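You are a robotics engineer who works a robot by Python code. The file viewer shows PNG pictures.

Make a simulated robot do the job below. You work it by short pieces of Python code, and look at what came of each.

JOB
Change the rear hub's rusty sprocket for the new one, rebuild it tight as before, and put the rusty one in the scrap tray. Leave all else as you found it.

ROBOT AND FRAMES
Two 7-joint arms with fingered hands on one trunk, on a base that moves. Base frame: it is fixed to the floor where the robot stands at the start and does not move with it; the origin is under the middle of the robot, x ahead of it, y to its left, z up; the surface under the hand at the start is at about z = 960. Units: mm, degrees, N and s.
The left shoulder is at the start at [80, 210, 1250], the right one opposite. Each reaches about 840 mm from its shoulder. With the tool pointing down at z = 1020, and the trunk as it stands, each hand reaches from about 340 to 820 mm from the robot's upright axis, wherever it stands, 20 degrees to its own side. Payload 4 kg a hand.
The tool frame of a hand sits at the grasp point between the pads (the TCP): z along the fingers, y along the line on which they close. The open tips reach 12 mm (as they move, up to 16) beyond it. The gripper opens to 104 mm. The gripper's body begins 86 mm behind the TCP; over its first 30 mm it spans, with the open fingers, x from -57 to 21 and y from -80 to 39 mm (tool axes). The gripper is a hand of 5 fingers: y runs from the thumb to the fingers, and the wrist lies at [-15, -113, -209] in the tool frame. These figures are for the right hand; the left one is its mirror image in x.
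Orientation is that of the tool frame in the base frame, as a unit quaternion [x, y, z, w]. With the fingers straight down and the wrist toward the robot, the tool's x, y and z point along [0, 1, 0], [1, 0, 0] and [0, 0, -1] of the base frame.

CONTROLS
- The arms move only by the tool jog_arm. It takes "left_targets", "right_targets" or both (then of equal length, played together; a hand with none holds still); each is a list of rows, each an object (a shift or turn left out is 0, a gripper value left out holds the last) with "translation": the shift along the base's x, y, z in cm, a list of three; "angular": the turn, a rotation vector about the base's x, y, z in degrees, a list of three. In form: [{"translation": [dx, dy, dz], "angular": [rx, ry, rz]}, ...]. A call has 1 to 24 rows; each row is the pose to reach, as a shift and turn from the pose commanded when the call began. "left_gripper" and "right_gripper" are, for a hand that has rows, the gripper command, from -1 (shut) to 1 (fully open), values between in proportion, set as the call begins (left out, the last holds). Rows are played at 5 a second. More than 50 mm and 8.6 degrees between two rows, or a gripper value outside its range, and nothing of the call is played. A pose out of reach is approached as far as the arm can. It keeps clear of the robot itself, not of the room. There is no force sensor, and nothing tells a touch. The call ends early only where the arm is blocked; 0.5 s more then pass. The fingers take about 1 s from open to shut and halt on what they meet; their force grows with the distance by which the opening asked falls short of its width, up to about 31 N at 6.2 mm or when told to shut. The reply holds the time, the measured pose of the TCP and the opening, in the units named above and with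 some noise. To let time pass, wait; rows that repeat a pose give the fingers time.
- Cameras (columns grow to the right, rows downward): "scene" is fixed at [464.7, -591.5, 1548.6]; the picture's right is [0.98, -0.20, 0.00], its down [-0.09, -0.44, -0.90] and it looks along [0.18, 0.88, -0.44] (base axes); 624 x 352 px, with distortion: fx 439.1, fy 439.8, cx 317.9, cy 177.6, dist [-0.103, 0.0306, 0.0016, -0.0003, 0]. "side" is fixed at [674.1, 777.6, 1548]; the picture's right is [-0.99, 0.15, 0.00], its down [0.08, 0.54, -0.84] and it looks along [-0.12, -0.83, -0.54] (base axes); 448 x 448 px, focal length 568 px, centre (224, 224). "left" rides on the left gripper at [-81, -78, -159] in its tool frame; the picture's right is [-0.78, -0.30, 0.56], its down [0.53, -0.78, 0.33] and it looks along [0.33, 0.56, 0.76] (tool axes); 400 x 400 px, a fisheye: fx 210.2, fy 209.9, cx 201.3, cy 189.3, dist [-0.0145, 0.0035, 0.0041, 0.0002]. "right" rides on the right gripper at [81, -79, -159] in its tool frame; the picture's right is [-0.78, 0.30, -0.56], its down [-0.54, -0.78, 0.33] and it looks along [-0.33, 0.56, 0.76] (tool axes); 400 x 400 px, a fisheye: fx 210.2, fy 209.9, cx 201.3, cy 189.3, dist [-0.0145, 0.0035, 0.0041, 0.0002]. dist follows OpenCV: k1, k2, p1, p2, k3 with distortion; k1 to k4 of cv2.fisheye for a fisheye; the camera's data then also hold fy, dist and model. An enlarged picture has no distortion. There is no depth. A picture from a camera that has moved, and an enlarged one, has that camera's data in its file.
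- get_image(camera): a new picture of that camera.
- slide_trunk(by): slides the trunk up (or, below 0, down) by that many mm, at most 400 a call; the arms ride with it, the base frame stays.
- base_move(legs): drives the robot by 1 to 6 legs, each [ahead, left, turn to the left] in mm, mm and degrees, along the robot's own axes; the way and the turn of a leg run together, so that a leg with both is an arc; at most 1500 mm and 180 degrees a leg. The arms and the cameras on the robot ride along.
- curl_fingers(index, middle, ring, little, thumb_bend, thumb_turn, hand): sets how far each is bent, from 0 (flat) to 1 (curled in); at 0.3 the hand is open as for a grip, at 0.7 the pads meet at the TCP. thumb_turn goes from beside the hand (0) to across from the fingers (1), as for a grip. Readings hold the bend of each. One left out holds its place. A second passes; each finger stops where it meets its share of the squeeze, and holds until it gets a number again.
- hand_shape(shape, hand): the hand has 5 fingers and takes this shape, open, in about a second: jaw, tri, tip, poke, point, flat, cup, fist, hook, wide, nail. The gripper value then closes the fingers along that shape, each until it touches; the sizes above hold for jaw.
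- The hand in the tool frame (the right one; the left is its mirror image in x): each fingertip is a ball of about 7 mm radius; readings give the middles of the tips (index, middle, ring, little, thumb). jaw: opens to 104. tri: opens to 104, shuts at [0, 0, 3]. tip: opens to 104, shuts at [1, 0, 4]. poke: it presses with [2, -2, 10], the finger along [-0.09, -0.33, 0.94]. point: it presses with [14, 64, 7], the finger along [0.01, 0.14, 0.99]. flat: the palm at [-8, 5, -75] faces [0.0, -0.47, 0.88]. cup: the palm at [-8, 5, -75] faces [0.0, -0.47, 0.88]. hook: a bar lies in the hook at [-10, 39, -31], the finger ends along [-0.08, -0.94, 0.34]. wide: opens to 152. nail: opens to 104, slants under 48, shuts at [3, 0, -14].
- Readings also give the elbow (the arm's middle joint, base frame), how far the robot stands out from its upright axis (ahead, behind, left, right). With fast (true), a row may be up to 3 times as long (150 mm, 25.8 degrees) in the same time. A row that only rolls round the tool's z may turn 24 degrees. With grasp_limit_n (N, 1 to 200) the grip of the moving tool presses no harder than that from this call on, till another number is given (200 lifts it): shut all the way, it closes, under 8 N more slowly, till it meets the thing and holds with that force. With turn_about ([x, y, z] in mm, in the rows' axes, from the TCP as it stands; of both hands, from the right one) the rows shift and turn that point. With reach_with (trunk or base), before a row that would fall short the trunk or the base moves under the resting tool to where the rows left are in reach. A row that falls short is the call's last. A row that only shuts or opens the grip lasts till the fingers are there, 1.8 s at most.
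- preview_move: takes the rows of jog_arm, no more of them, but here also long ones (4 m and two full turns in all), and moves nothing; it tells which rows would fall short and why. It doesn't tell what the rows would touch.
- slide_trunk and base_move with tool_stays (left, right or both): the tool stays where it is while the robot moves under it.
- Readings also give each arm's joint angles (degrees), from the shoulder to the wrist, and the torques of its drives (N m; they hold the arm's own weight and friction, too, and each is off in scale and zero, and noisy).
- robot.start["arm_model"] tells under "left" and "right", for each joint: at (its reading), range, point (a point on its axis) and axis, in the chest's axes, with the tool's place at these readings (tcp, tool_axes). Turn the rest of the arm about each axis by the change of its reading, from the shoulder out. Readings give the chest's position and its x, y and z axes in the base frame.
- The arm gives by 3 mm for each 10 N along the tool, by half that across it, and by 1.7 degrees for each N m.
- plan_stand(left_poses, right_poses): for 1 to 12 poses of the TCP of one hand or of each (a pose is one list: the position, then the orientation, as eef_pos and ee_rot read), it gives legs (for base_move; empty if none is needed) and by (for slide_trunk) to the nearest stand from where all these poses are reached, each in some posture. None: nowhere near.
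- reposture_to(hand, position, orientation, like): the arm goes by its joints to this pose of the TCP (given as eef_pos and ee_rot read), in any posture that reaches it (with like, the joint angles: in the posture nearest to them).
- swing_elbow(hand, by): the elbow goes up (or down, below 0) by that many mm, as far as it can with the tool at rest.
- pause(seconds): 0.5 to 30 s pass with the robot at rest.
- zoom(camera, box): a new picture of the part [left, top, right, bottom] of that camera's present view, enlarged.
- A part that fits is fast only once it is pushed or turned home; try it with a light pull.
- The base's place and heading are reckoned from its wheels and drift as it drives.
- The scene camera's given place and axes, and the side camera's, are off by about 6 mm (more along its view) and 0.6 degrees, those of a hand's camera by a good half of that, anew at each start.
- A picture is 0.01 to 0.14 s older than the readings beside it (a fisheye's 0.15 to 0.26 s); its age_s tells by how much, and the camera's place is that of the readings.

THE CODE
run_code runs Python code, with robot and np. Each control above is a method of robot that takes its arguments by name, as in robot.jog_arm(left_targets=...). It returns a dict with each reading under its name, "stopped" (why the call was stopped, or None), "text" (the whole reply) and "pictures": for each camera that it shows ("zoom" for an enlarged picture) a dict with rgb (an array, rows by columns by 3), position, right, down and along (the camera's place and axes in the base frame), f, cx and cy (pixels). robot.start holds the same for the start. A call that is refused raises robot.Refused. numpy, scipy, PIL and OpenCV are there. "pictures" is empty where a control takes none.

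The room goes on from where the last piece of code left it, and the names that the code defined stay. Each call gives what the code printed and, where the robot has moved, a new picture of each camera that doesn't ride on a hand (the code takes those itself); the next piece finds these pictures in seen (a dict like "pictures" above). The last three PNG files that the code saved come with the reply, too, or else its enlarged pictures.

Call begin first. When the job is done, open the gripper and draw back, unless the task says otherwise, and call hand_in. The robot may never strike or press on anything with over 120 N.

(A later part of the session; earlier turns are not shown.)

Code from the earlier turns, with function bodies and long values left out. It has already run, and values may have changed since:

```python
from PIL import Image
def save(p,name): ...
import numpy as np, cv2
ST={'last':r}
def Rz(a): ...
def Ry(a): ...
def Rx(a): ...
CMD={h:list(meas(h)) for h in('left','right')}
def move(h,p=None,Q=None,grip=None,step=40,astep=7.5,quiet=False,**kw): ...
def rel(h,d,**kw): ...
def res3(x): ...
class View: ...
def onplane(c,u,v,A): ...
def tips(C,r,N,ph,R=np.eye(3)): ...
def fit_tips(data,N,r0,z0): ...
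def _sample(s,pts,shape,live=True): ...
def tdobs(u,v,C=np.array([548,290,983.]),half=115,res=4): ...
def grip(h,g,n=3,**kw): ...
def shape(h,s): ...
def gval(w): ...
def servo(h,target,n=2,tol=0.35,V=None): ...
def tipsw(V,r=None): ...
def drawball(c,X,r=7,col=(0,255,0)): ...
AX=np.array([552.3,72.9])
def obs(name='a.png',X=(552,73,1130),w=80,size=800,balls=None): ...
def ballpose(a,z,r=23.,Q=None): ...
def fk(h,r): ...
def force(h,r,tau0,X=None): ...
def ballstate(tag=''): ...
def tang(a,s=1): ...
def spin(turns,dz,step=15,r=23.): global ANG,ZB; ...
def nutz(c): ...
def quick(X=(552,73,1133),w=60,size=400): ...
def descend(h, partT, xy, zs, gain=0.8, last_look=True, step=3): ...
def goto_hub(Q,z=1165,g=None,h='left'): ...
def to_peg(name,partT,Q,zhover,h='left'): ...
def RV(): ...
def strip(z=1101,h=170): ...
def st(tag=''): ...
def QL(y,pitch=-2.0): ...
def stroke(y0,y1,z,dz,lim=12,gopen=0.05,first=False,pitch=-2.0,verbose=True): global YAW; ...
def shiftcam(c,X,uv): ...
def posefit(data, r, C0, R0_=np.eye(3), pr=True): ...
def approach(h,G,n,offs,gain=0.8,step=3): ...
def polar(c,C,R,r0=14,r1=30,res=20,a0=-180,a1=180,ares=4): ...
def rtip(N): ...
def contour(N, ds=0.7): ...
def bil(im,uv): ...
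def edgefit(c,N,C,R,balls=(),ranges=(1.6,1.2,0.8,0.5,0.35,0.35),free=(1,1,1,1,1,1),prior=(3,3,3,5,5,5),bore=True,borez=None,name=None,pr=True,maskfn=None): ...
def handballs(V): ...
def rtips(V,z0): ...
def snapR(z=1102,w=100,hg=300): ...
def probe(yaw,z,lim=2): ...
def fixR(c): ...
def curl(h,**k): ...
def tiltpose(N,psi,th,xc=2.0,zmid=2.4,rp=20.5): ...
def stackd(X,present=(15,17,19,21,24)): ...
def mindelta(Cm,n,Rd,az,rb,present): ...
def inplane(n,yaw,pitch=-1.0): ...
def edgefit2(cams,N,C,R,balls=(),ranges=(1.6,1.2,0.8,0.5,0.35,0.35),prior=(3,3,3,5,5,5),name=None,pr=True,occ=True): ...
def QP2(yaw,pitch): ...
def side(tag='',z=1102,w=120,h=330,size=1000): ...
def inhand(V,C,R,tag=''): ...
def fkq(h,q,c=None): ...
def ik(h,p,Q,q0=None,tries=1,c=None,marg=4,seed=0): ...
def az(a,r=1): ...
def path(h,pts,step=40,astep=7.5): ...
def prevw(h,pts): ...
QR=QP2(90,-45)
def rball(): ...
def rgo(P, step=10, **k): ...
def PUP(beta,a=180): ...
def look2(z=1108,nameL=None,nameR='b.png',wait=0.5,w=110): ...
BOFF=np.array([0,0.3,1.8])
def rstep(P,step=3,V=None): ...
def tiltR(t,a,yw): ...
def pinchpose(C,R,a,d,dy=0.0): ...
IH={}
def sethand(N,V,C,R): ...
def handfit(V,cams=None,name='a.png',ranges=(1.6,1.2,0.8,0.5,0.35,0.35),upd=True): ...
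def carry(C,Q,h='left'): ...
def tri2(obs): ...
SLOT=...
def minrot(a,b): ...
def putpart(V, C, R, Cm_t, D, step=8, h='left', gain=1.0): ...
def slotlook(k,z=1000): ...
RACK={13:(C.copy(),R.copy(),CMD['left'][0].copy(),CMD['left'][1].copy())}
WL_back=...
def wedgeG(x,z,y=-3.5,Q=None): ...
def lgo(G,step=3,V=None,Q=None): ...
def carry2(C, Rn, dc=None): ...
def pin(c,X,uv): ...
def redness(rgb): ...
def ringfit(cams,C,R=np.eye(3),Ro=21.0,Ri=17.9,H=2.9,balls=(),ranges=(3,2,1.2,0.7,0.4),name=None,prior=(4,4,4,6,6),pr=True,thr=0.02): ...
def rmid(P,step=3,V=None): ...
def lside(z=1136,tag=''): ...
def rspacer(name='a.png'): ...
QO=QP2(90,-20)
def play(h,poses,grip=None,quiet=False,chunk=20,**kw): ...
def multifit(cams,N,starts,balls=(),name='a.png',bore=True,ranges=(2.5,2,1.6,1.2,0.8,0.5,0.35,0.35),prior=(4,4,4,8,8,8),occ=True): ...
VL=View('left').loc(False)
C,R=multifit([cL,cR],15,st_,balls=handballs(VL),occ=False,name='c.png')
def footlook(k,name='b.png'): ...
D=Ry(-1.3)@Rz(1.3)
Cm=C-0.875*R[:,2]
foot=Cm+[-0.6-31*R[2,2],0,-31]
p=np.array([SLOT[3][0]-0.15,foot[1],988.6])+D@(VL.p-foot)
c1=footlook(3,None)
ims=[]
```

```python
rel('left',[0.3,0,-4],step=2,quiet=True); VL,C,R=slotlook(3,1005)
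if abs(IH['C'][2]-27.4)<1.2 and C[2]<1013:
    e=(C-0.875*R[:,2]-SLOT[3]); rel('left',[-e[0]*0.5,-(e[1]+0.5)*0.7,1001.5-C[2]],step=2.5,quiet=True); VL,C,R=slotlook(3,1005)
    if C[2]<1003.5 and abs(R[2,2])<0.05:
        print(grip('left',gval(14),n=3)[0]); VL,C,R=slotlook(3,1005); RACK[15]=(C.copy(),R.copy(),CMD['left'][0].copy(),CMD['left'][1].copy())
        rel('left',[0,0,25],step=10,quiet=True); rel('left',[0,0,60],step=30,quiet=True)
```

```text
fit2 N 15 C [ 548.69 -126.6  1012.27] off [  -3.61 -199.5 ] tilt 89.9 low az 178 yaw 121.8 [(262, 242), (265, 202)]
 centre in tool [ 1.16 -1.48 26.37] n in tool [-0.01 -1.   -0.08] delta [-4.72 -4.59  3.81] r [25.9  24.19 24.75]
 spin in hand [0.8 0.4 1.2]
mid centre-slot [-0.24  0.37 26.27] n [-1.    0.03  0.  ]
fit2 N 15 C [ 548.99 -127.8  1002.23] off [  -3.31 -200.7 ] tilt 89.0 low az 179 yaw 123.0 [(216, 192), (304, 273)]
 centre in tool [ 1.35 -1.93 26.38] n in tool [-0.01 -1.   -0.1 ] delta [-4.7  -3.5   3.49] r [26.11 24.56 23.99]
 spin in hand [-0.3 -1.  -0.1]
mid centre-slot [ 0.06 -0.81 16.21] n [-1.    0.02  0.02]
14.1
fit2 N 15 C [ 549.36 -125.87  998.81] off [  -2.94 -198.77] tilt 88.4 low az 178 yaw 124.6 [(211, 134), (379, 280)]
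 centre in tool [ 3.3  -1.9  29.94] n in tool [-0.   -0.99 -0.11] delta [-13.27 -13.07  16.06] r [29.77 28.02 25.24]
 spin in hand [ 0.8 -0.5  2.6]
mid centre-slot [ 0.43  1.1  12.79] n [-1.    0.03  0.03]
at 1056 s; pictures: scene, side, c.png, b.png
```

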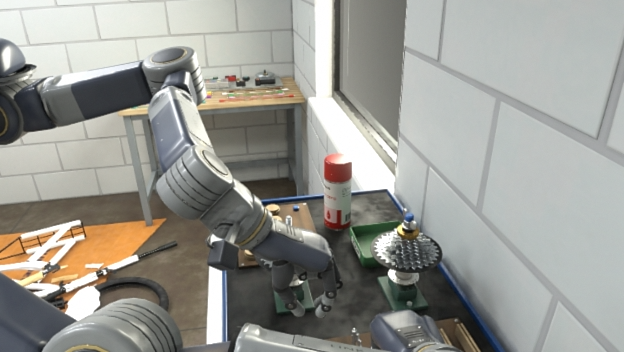

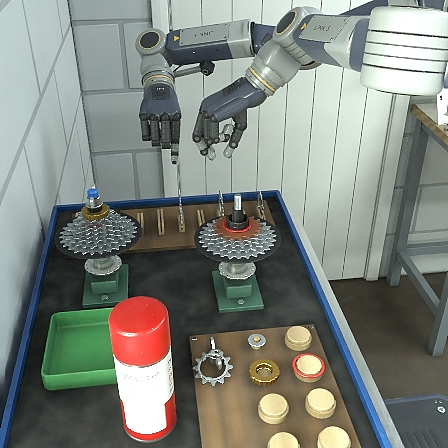

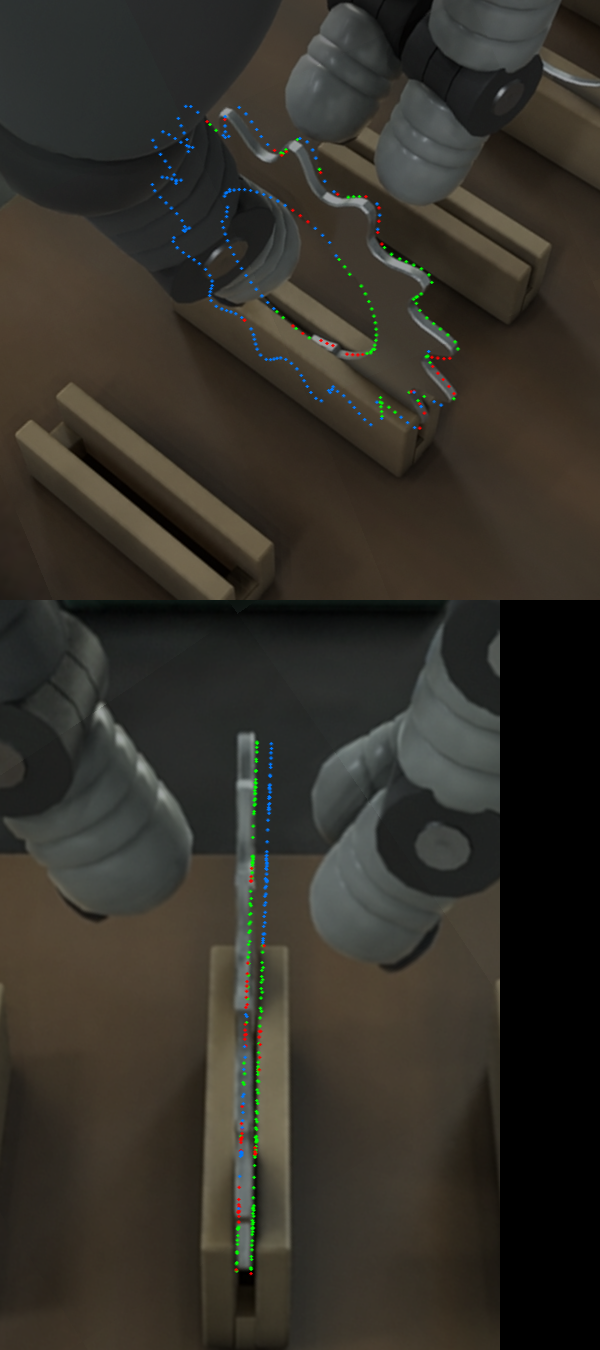

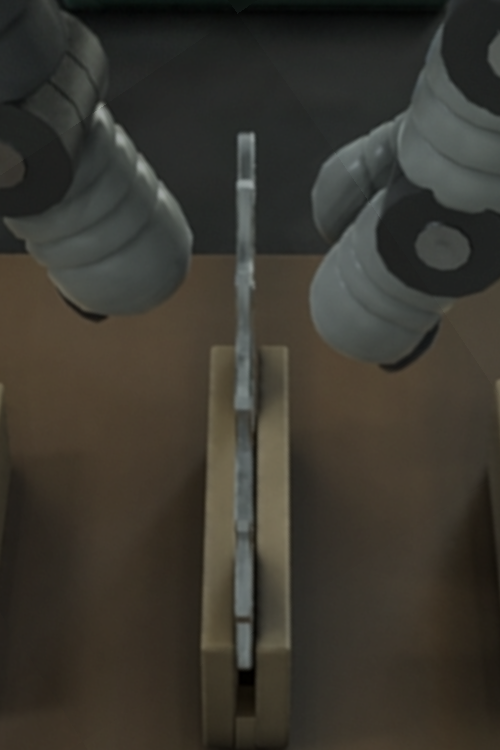

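```python
play('left',path('left',[([530,-100,1180],QP2(-20,0))]+WL_back[:-1]+[([488,73,1120],PUP(28))]),grip=gval(7))
wr=[([610,-170,1130],QO),([595,-60,1160],QP2(90,-35)),([586,0,1160],QR),([586,70,1125],QR)]
prevw('right',wr)
play('right',path('right',wr,step=30))
rstep([584.5,72.5,1108],step=8); rstep([584.5,72.5,1096.5])
VL,VR,cL,cR=look2(z=1095); print(tipsw(VR)[0]+BOFF,rball(),VL.p,VL.r['left_fingertips'])
C17,R17=edgefit2([cL,cR],17,np.array([*AX,1087.2]),Rz(0),name='c.png',balls=handballs(VL),bore=False)
```

```text
left t 1064.3 pos [ 488.8   73.6 1119. ] err [ 0.8  0.6 -1. ] roterr [-0.15  0.17  0.1 ] w 7.5 J [25.0, 96.1, -98.0, 109.7, 67.7, -78.7, -91.1] stop None
every row is in reach
right fingertips at the last pose, as now bent (base frame): [[581.0, 74.0, 1125.0], [593.0, 35.0, 1157.0], [609.0, 28.0, 1161.0], [621.0, 21.0, 1164.0], [578.0, 40.0, 1154.0]]
right t 1067.5 pos [ 584.2   71.3 1126.3] err [-1.8  1.3  1.3] roterr [-0.33  0.    0.  ] w 0.1 J [1.6, 52.8, -19.0, 45.9, -84.8, 79.2, 98.5] stop None
 ball [ 581.3    72.94 1126.2 ] e [  3.2   -0.44 -18.2 ]
 ball [ 585.05   73.83 1108.16] e [ -0.55  -1.33 -11.66]
[ 583.88   70.88 1096.15] [ 3.  -0.3  2.7] [ 488.63   72.27 1119.65] [[-8.6, 11.6, 4.8], [9.0, 10.4, 4.3], [25.1, -6.8, -54.2], [36.5, -8.2, -63.0], [0.0, -12.2, 3.0]]
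fit2 N 17 C [ 552.96   73.02 1087.3 ] off [0.66 0.12] tilt 0.2 low az 77 yaw -0.9 [(288, 245), (323, 290)]
at 1071 s; pictures: scene, side, b.png, c.png
```

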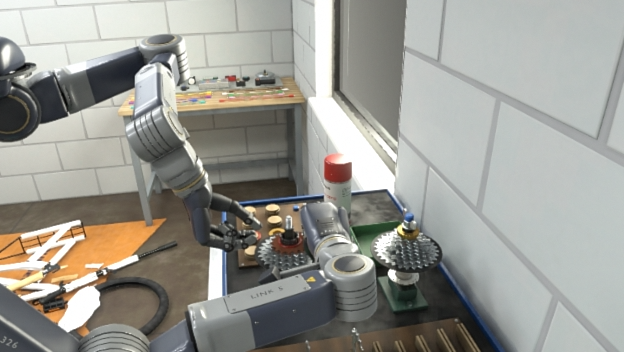

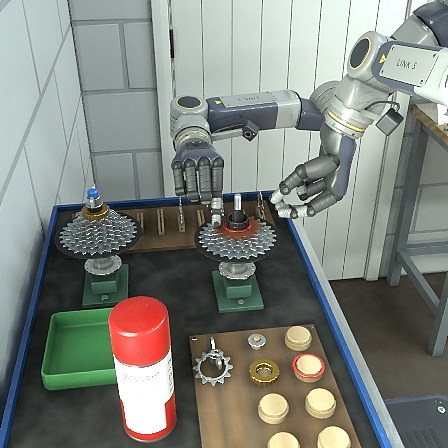

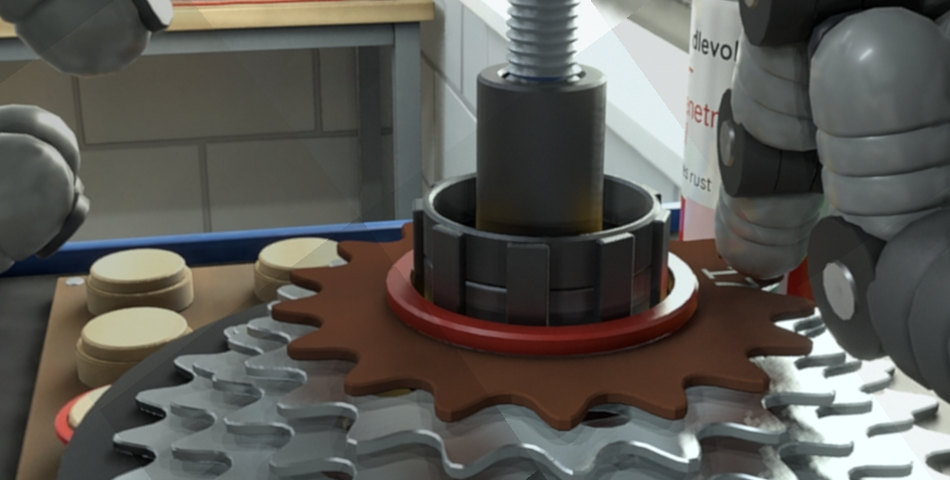

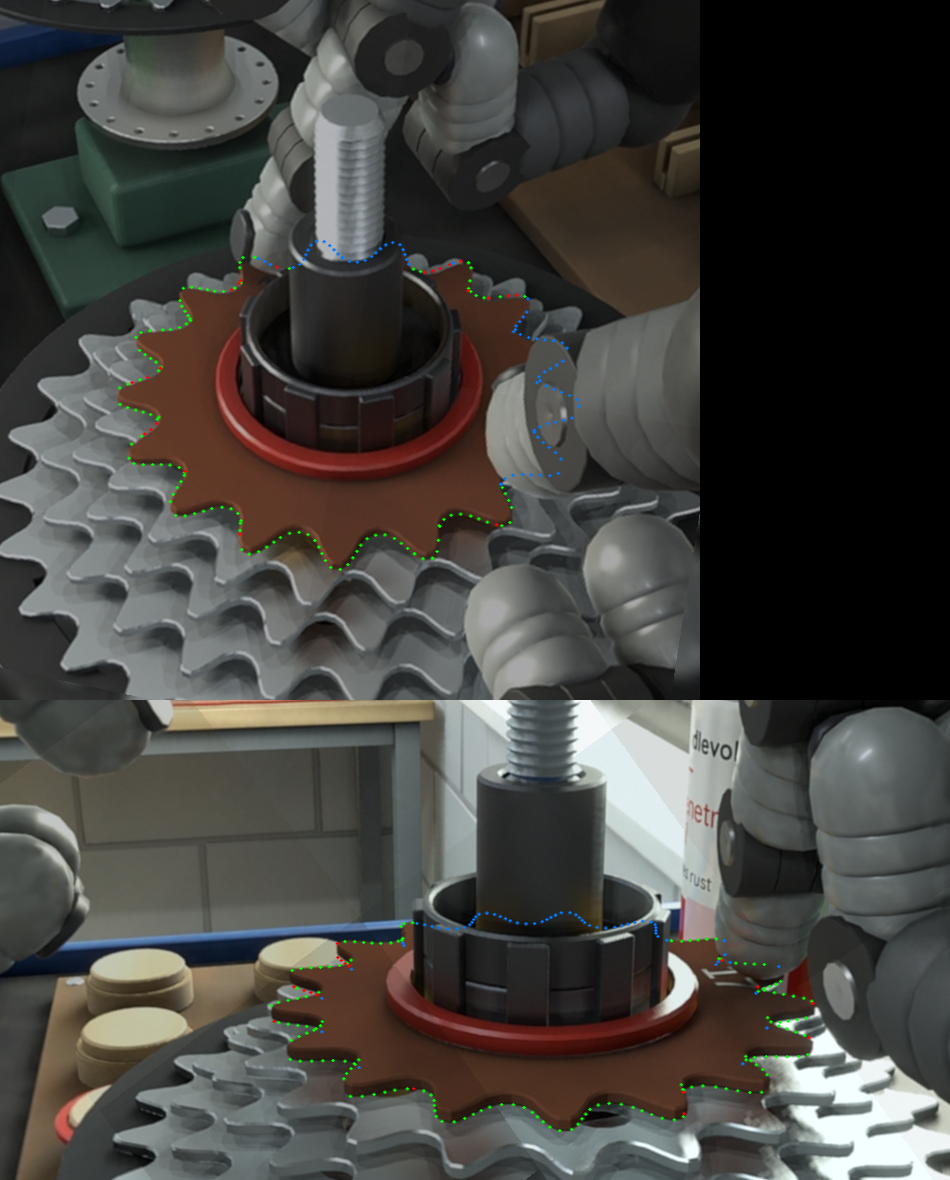

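```python
tauR=np.array(ST['last']['right_joint torques'])
rel('right',[0,0.3,-7],step=2,quiet=True)
VL,VR,cL,cR=look2(z=1095); print(tipsw(VR)[0]+BOFF,rball(),force('right',ST['last'],tauR))
C17,R17=multifit([cL,cR],17,[(np.array([AX[0]+0.3,AX[1],1087.2+21*np.sin(np.radians(t))]),tiltR(t,0,-1)) for t in (0,6,11)],name='c.png',balls=handballs(VL),bore=False)
```

```text
[ 584.13   73.99 1091.4 ] [1.9 2.4 3.9] [-1.02 -1.07  3.77]
scores [521, 520, 272]
fit2 N 17 C [ 552.65   72.91 1089.92] off [0.35 0.01] tilt 8.8 low az -7 yaw -0.3 [(271, 258), (318, 264)]
at 1073 s; pictures: scene, side, b.png, c.png
```

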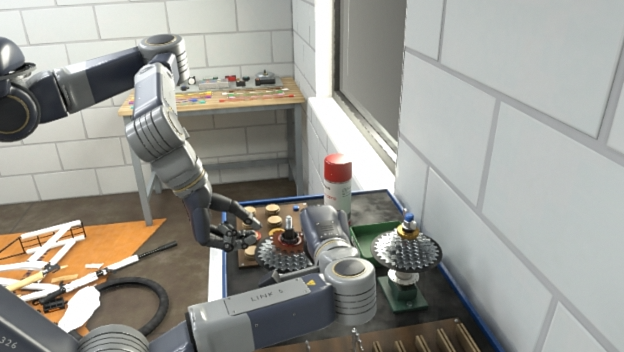

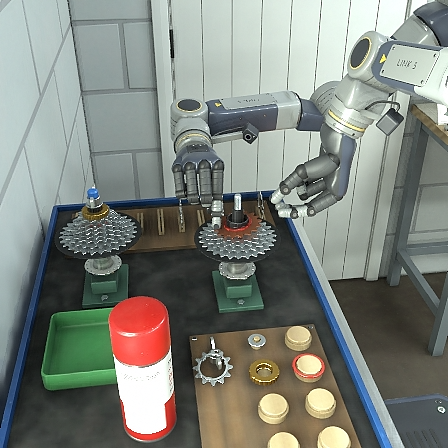

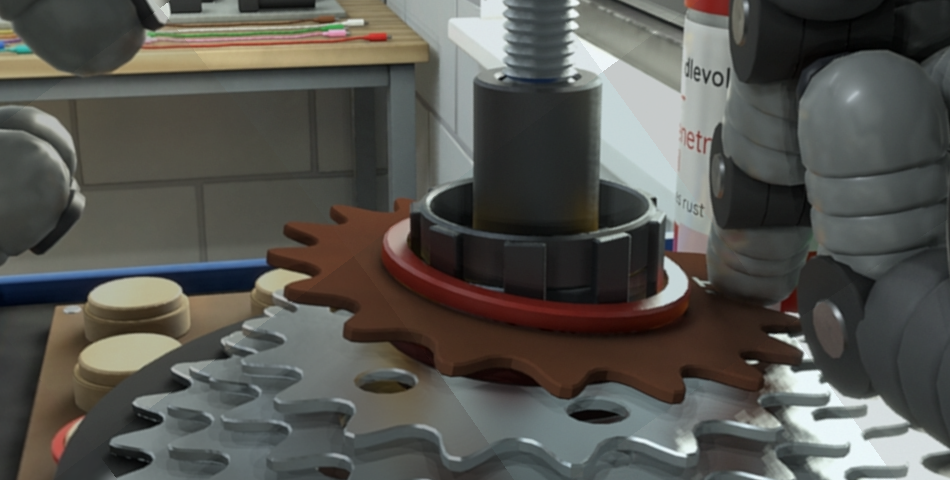

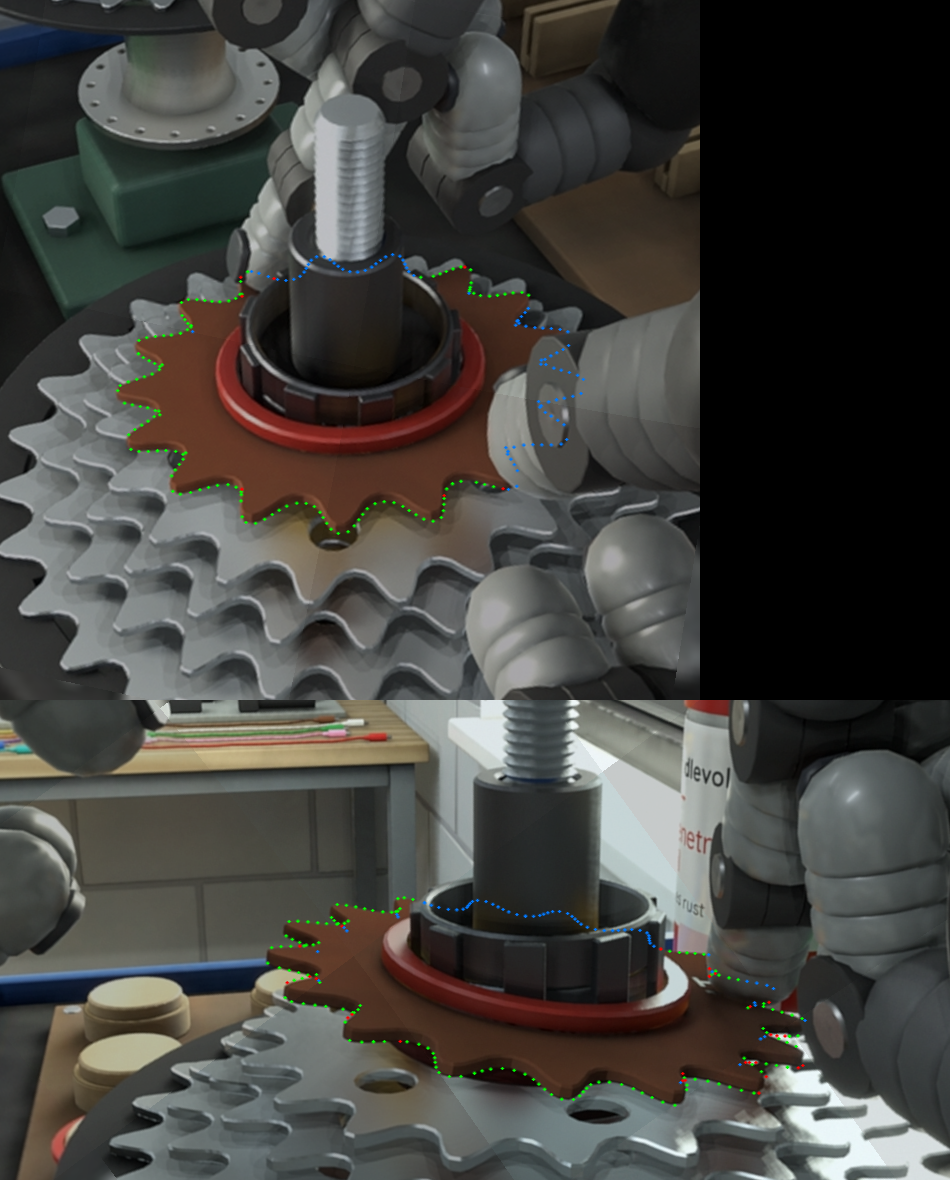

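```python
rel('right',[0,-1.0,-2],step=2,quiet=True)
T=np.array(ST['last']['left_fingertips']); FT=np.array([0.0,(T[0,1]+T[1,1])/2,3.9]); Qw=Rx(-3)@PUP(28,180)
move('left',wedgeG(56,1095,-2)+[0.3,0.2,0.4],Qw,step=8,quiet=True)
lgo(wedgeG(47,1091.5,-2)); lgo(wedgeG(41,1090.6,-2))
VL,VR,cL,cR=look2(z=1094); print(tipsw(VL)[[0,1,4]]-[*AX,0],force('right',ST['last'],tauR))
tau0=np.array(ST['last']['left_joint torques'])
C17,R17=edgefit2([cL,cR],17,C17,R17,name='c.png',balls=handballs(VL),bore=False,ranges=(2,1.6,1.2,0.8,0.5,0.35,0.35))
```

```text
left at [ 496.65   70.72 1108.14] n 2 e [10.37  0.78 -5.11]
 left at [ 506.62   71.53 1103.56] n 2 e [ 6.41 -0.02 -1.43]
[[ -40.36    8.14 1091.07]
 [ -39.74  -10.39 1090.92]
 [ -30.35   -0.32 1111.02]] [-0.37  1.12  7.51]
fit2 N 17 C [ 552.5    72.78 1090.67] off [ 0.2  -0.12] tilt 9.6 low az -5 yaw -1.9 [(233, 207), (291, 245)]
at 1079 s; pictures: scene, side, b.png, c.png
```

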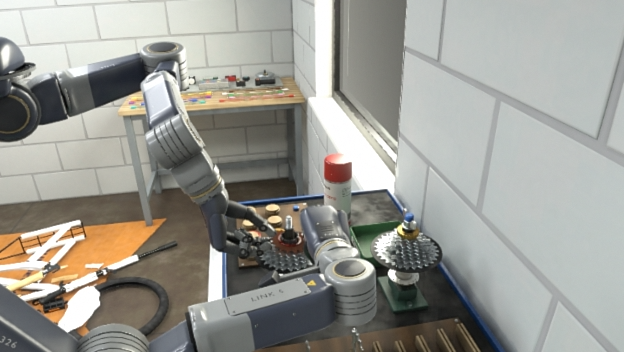

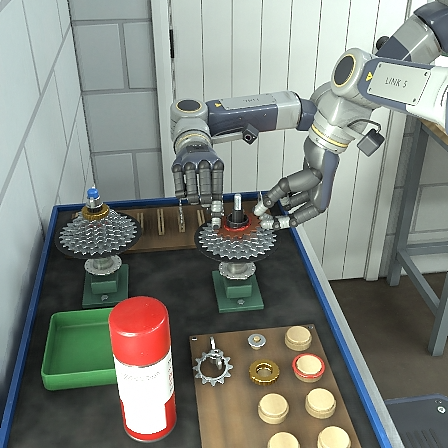

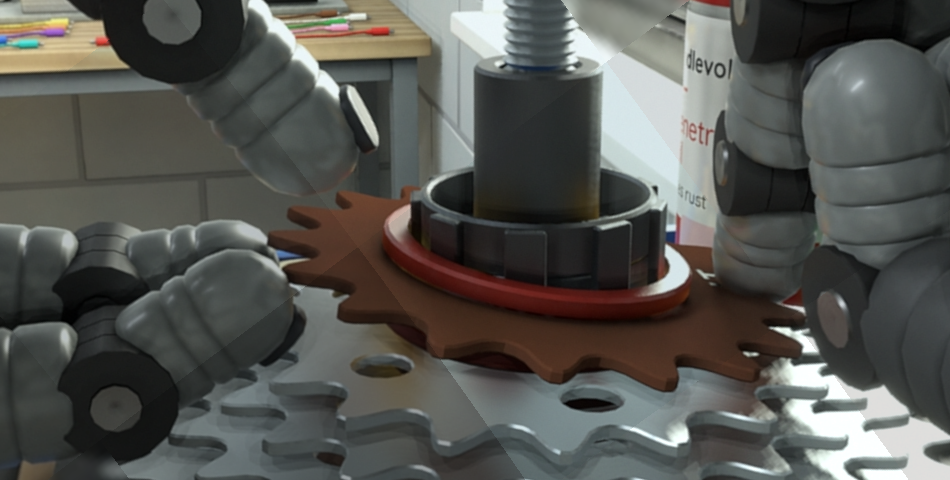

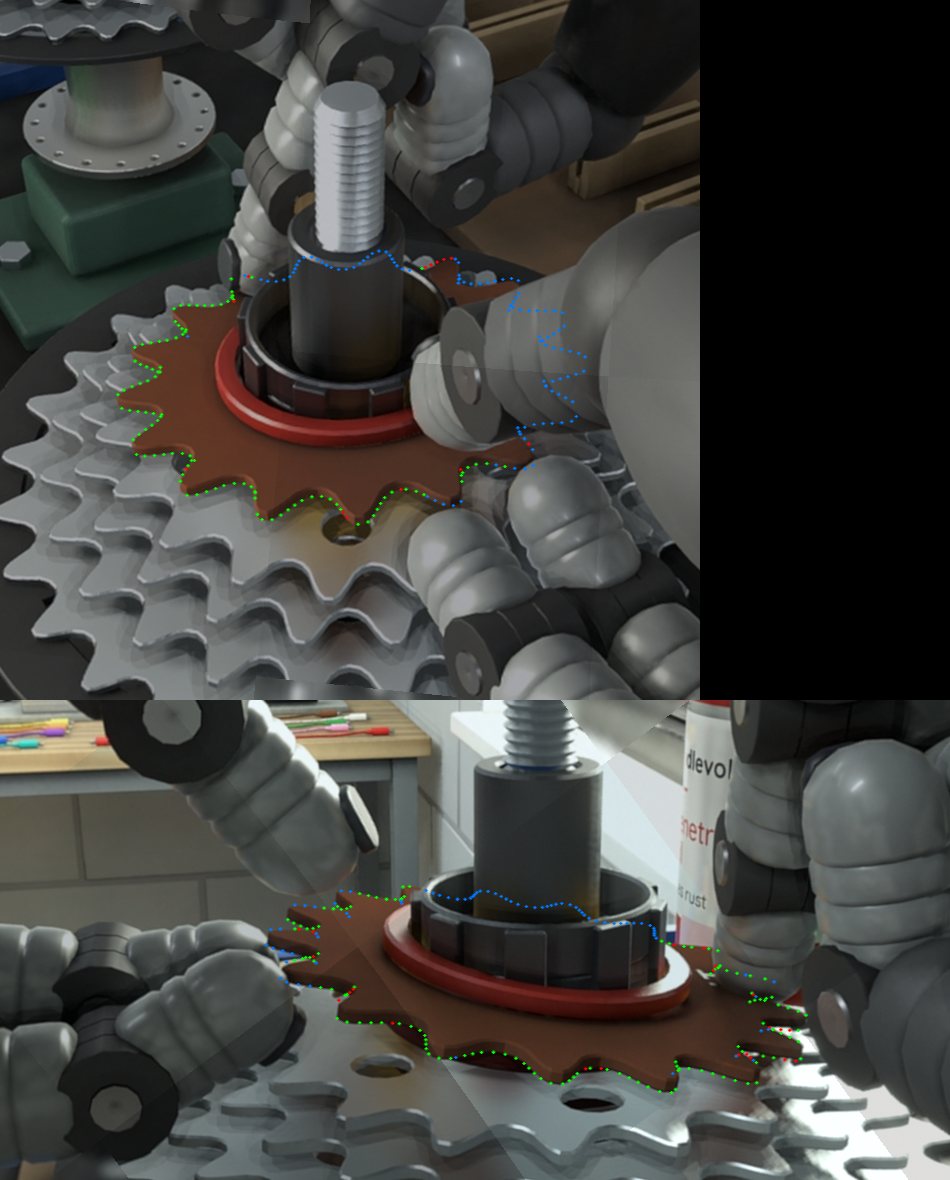

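```python
rel('left',[3.5,0,-0.8],step=1.5,quiet=True); st('w1')
rel('right',[2,0,9],step=5,quiet=True); rel('right',[12,0,0],quiet=True)
rel('left',[3,0,0.6],step=1.0,quiet=True); st('w2')
VL,VR,cL,cR=look2(z=1095); print(tipsw(VL)[[0,1,4]]-[*AX,0]); st()
C17,R17=multifit([cL,cR],17,[(C17+[0,0,dz],tiltR(t,a,-1)) for t,dz in ((10,0),(12,1.5)) for a in (-10,5)],name='c.png',balls=handballs(VL),bore=False); inhand(VL,C17,R17)
```

```text
w1 pos [ 514.4   72.5 1101. ] err [-4.2   0.04  1.41] rot [ 0.07 -0.04  0.32] w 7.4 [[-9.5, 10.3, 2.6], [8.8, 10.7, 4.1], [0.0, -12.2, 3.0]] F [-3.14  0.2   1.66] t7 -0.1
w2 pos [ 517.8   72.  1101.2] err [-3.8  -0.46  1.01] rot [ 0.11 -0.09  0.25] w 7.3 [[-9.1, 11.3, 4.3], [9.3, 11.0, 4.5], [0.0, -12.2, 3.0]] F [-3.23  0.01  1.48] t7 -0.05
[[ -34.76    4.96 1089.96]
 [ -34.59  -11.74 1090.41]
 [ -25.07   -1.33 1111.1 ]]
 pos [ 517.9   71.9 1101.2] err [-3.7  -0.56  1.01] rot [ 0.11 -0.09  0.25] w 7.4 [[-7.4, 10.7, 4.2], [9.3, 11.0, 4.5], [0.0, -12.2, 3.0]] F [-2.51 -0.15  1.2 ] t7 -0.03
scores [473, 471, 470, 457]
fit2 N 17 C [ 552.65   72.93 1092.17] off [0.35 0.03] tilt 10.0 low az 9 yaw -1.1 [(241, 224), (281, 245)]
 centre in tool [-2.29 -6.63 34.56] n in tool [ 0.03 -0.95 -0.31] delta [-7.21 -7.17 15.12] r [34.59 36.02 28.36]
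at 1084 s; pictures: scene, side, b.png, c.png
```

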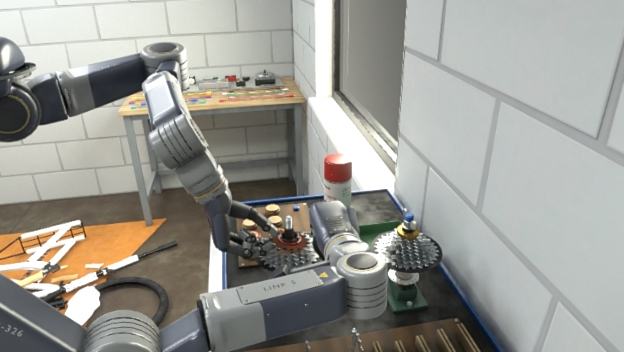

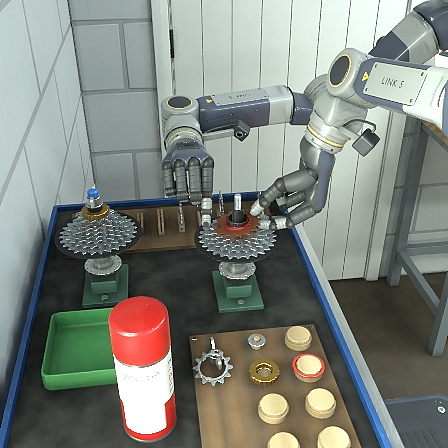

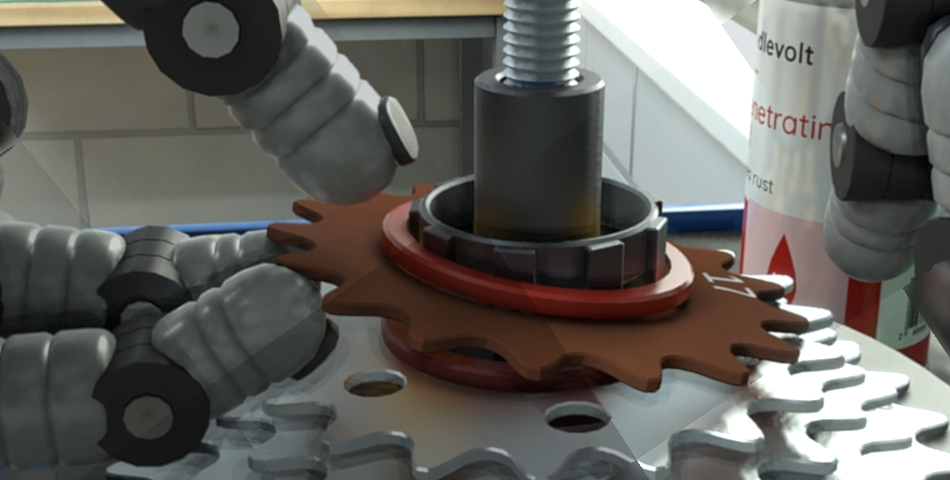

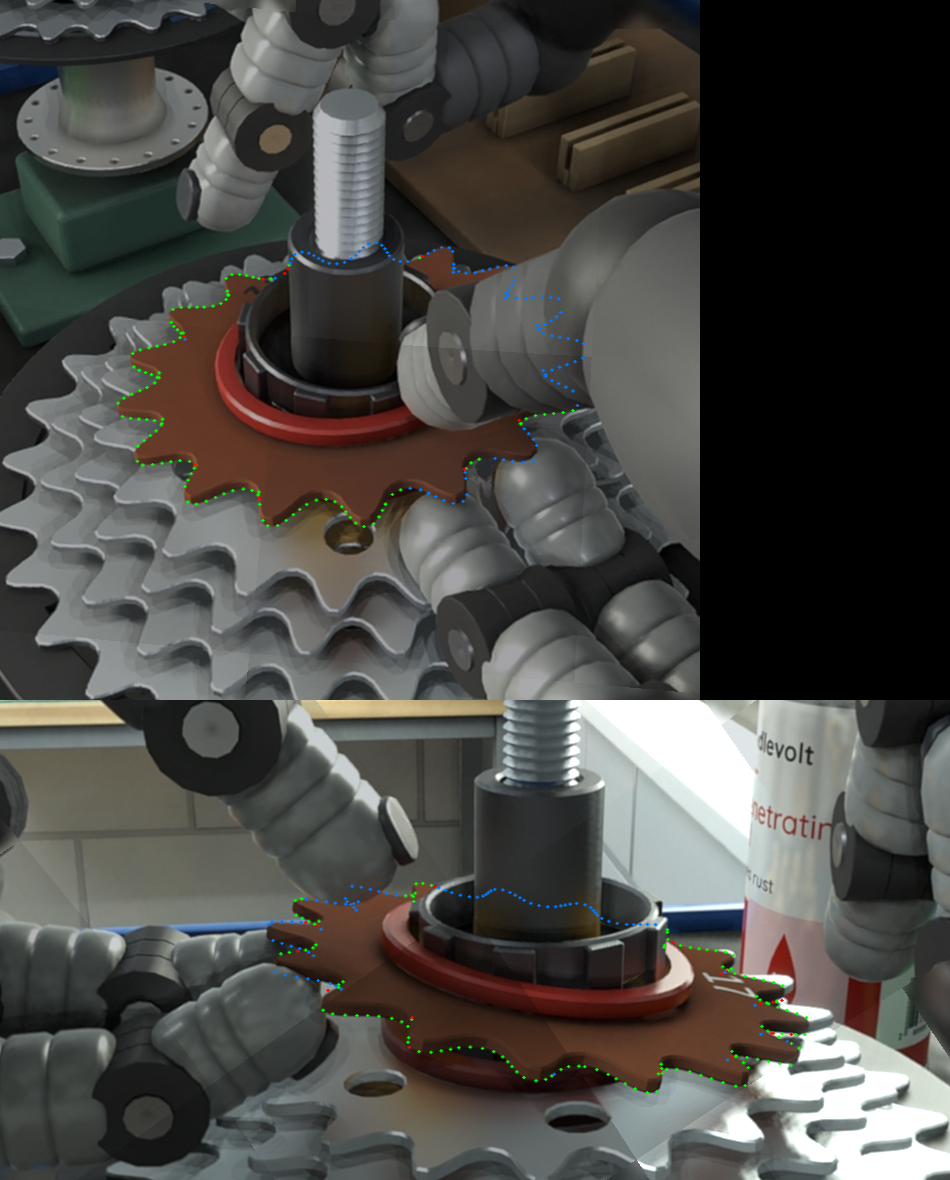

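```python
Qw=PUP(19,180); lgo(wedgeG(30.5,1095.5,-0.5),V=VL,Q=Qw,step=1.2)
VL,VR,cL,cR=look2(z=1098); print(tipsw(VL)[[0,1,4]]-[*AX,0]); st()
C17,R17=multifit([cL,cR],17,[(C17+[0,0,dz],tiltR(t,3,-1)) for t,dz in ((10,5.5),(12,4.5),(14,3.5),(12,3))],name='c.png',balls=handballs(VL),bore=False); inhand(VL,C17,R17)
```

```text
left at [ 518.86   71.06 1101.74] n 2 e [2.83 1.34 5.43]
[[ -32.17    7.67 1094.66]
 [ -31.6   -10.63 1095.21]
 [ -25.14   -1.51 1116.36]]
 pos [ 520.6   72.  1106. ] err [-3.83 -1.8   0.38] rot [-0.04  0.7  -0.23] w 7.2 [[-9.2, 10.6, 3.6], [9.1, 9.9, 4.0], [0.0, -12.2, 3.0]] F [-5.43 -1.04 -3.23] t7 -0.02
scores [418, 279, 212, 206]
fit2 N 17 C [ 552.58   72.94 1092.41] off [0.28 0.04] tilt 12.3 low az 4 yaw -1.5 [(193, 186), (266, 232)]
 centre in tool [-1.64  2.75 35.07] n in tool [-0.01 -0.99 -0.13] delta [-3.69 -3.29 18.88] r [33.1  33.48 29.97]
at 1086 s; pictures: scene, side, b.png, c.png
```

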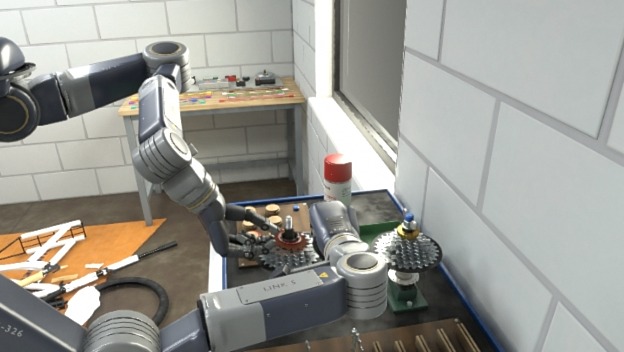

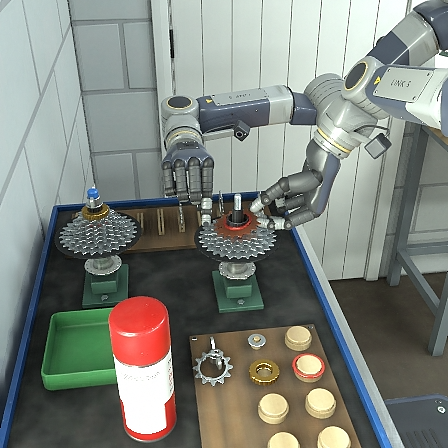

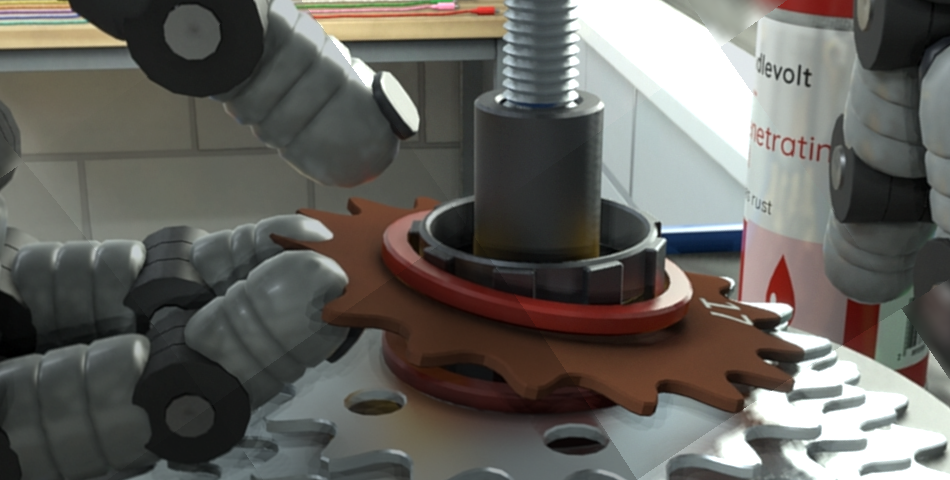

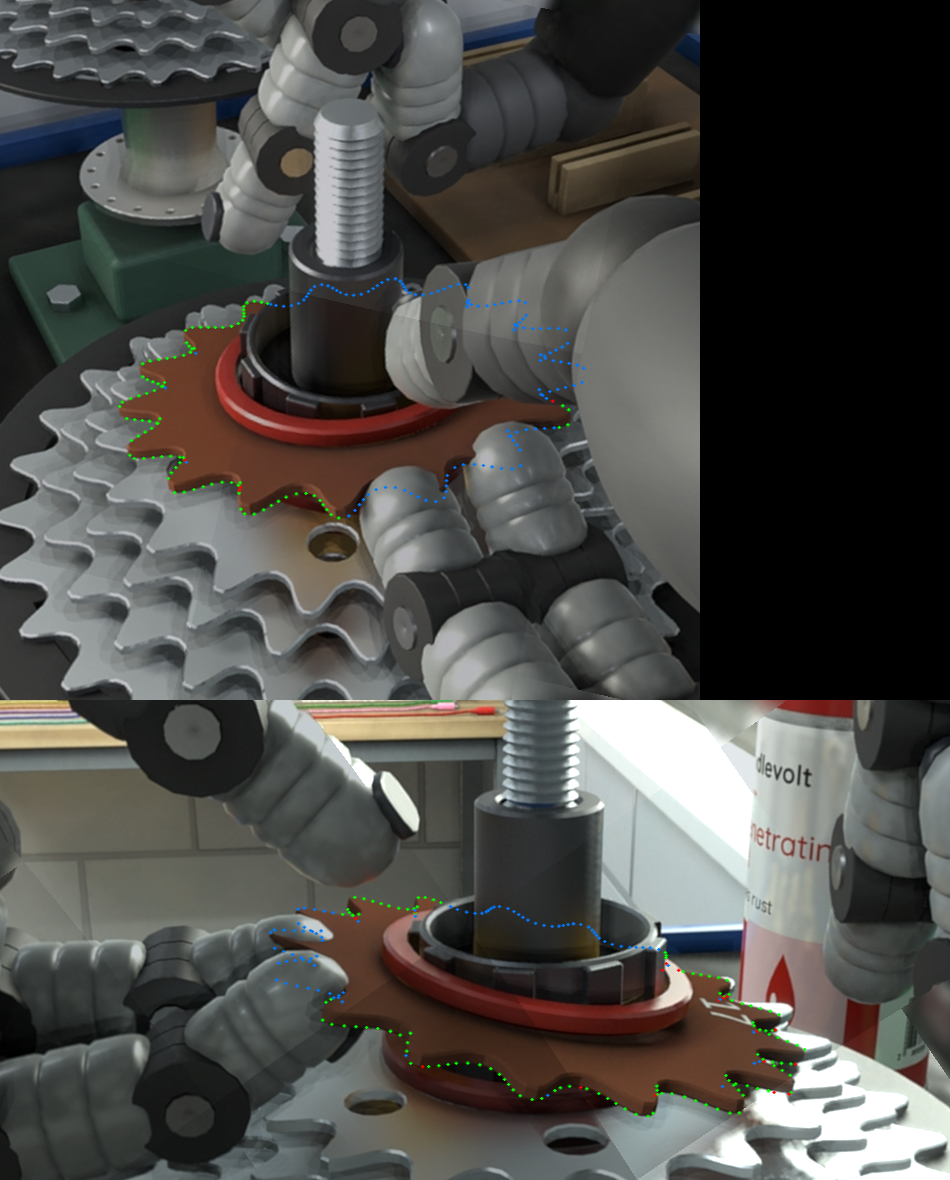

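```python
p0=CMD['left'][0].copy(); Q0=CMD['left'][1].copy(); ctr=p0+Q0@FT
def wig(dy,roll,dz,dx=0):
    Qq=Rx(roll)@Q0; return ctr+[dx,dy,dz]-Qq@FT,Qq
seq=[wig(0,0,-1.5)]
for k in range(2): seq+=[wig(2,-5,-1.5),wig(4,-10,-1.5),wig(2,-5,-1.5),wig(0,0,-1.5),wig(-2,5,-1.0),wig(-4,10,-1.0),wig(-2,5,-1.0),wig(0,0,-1.0)]
play('left',seq,quiet=True)
VL,VR,cL,cR=look2(z=1098); print(tipsw(VL)[[0,1,4]]-[*AX,0]); st()
C17,R17=multifit([cL,cR],17,[(C17+[0,0,dz],tiltR(t,3,-1)) for t,dz in ((12,0),(10,1.5),(12,2),(10,3.5))],name='c.png',balls=handballs(VL),bore=False); inhand(VL,C17,R17)
```

```text
[[ -30.75    7.71 1093.42]
 [ -30.98  -10.29 1094.78]
 [ -24.57   -1.18 1115.95]]
 pos [ 521.1   72.5 1105.7] err [-3.33 -1.3   1.08] rot [-0.13  0.34 -0.09] w 6.8 [[-8.9, 11.1, 4.6], [9.1, 9.9, 4.0], [0.0, -12.2, 3.0]] F [-5.54 -0.89 -0.83] t7 -0.08
scores [420, 417, 416, 416]
fit2 N 17 C [ 552.39   72.97 1093.71] off [0.09 0.07] tilt 10.5 low az 3 yaw -0.3 [(194, 180), (274, 239)]
 centre in tool [-1.37  1.48 33.76] n in tool [-0.01 -0.99 -0.15] delta [-4.97 -3.84 18.23] r [31.22 32.42 28.34]
at 1090 s; pictures: scene, side, b.png, c.png
```

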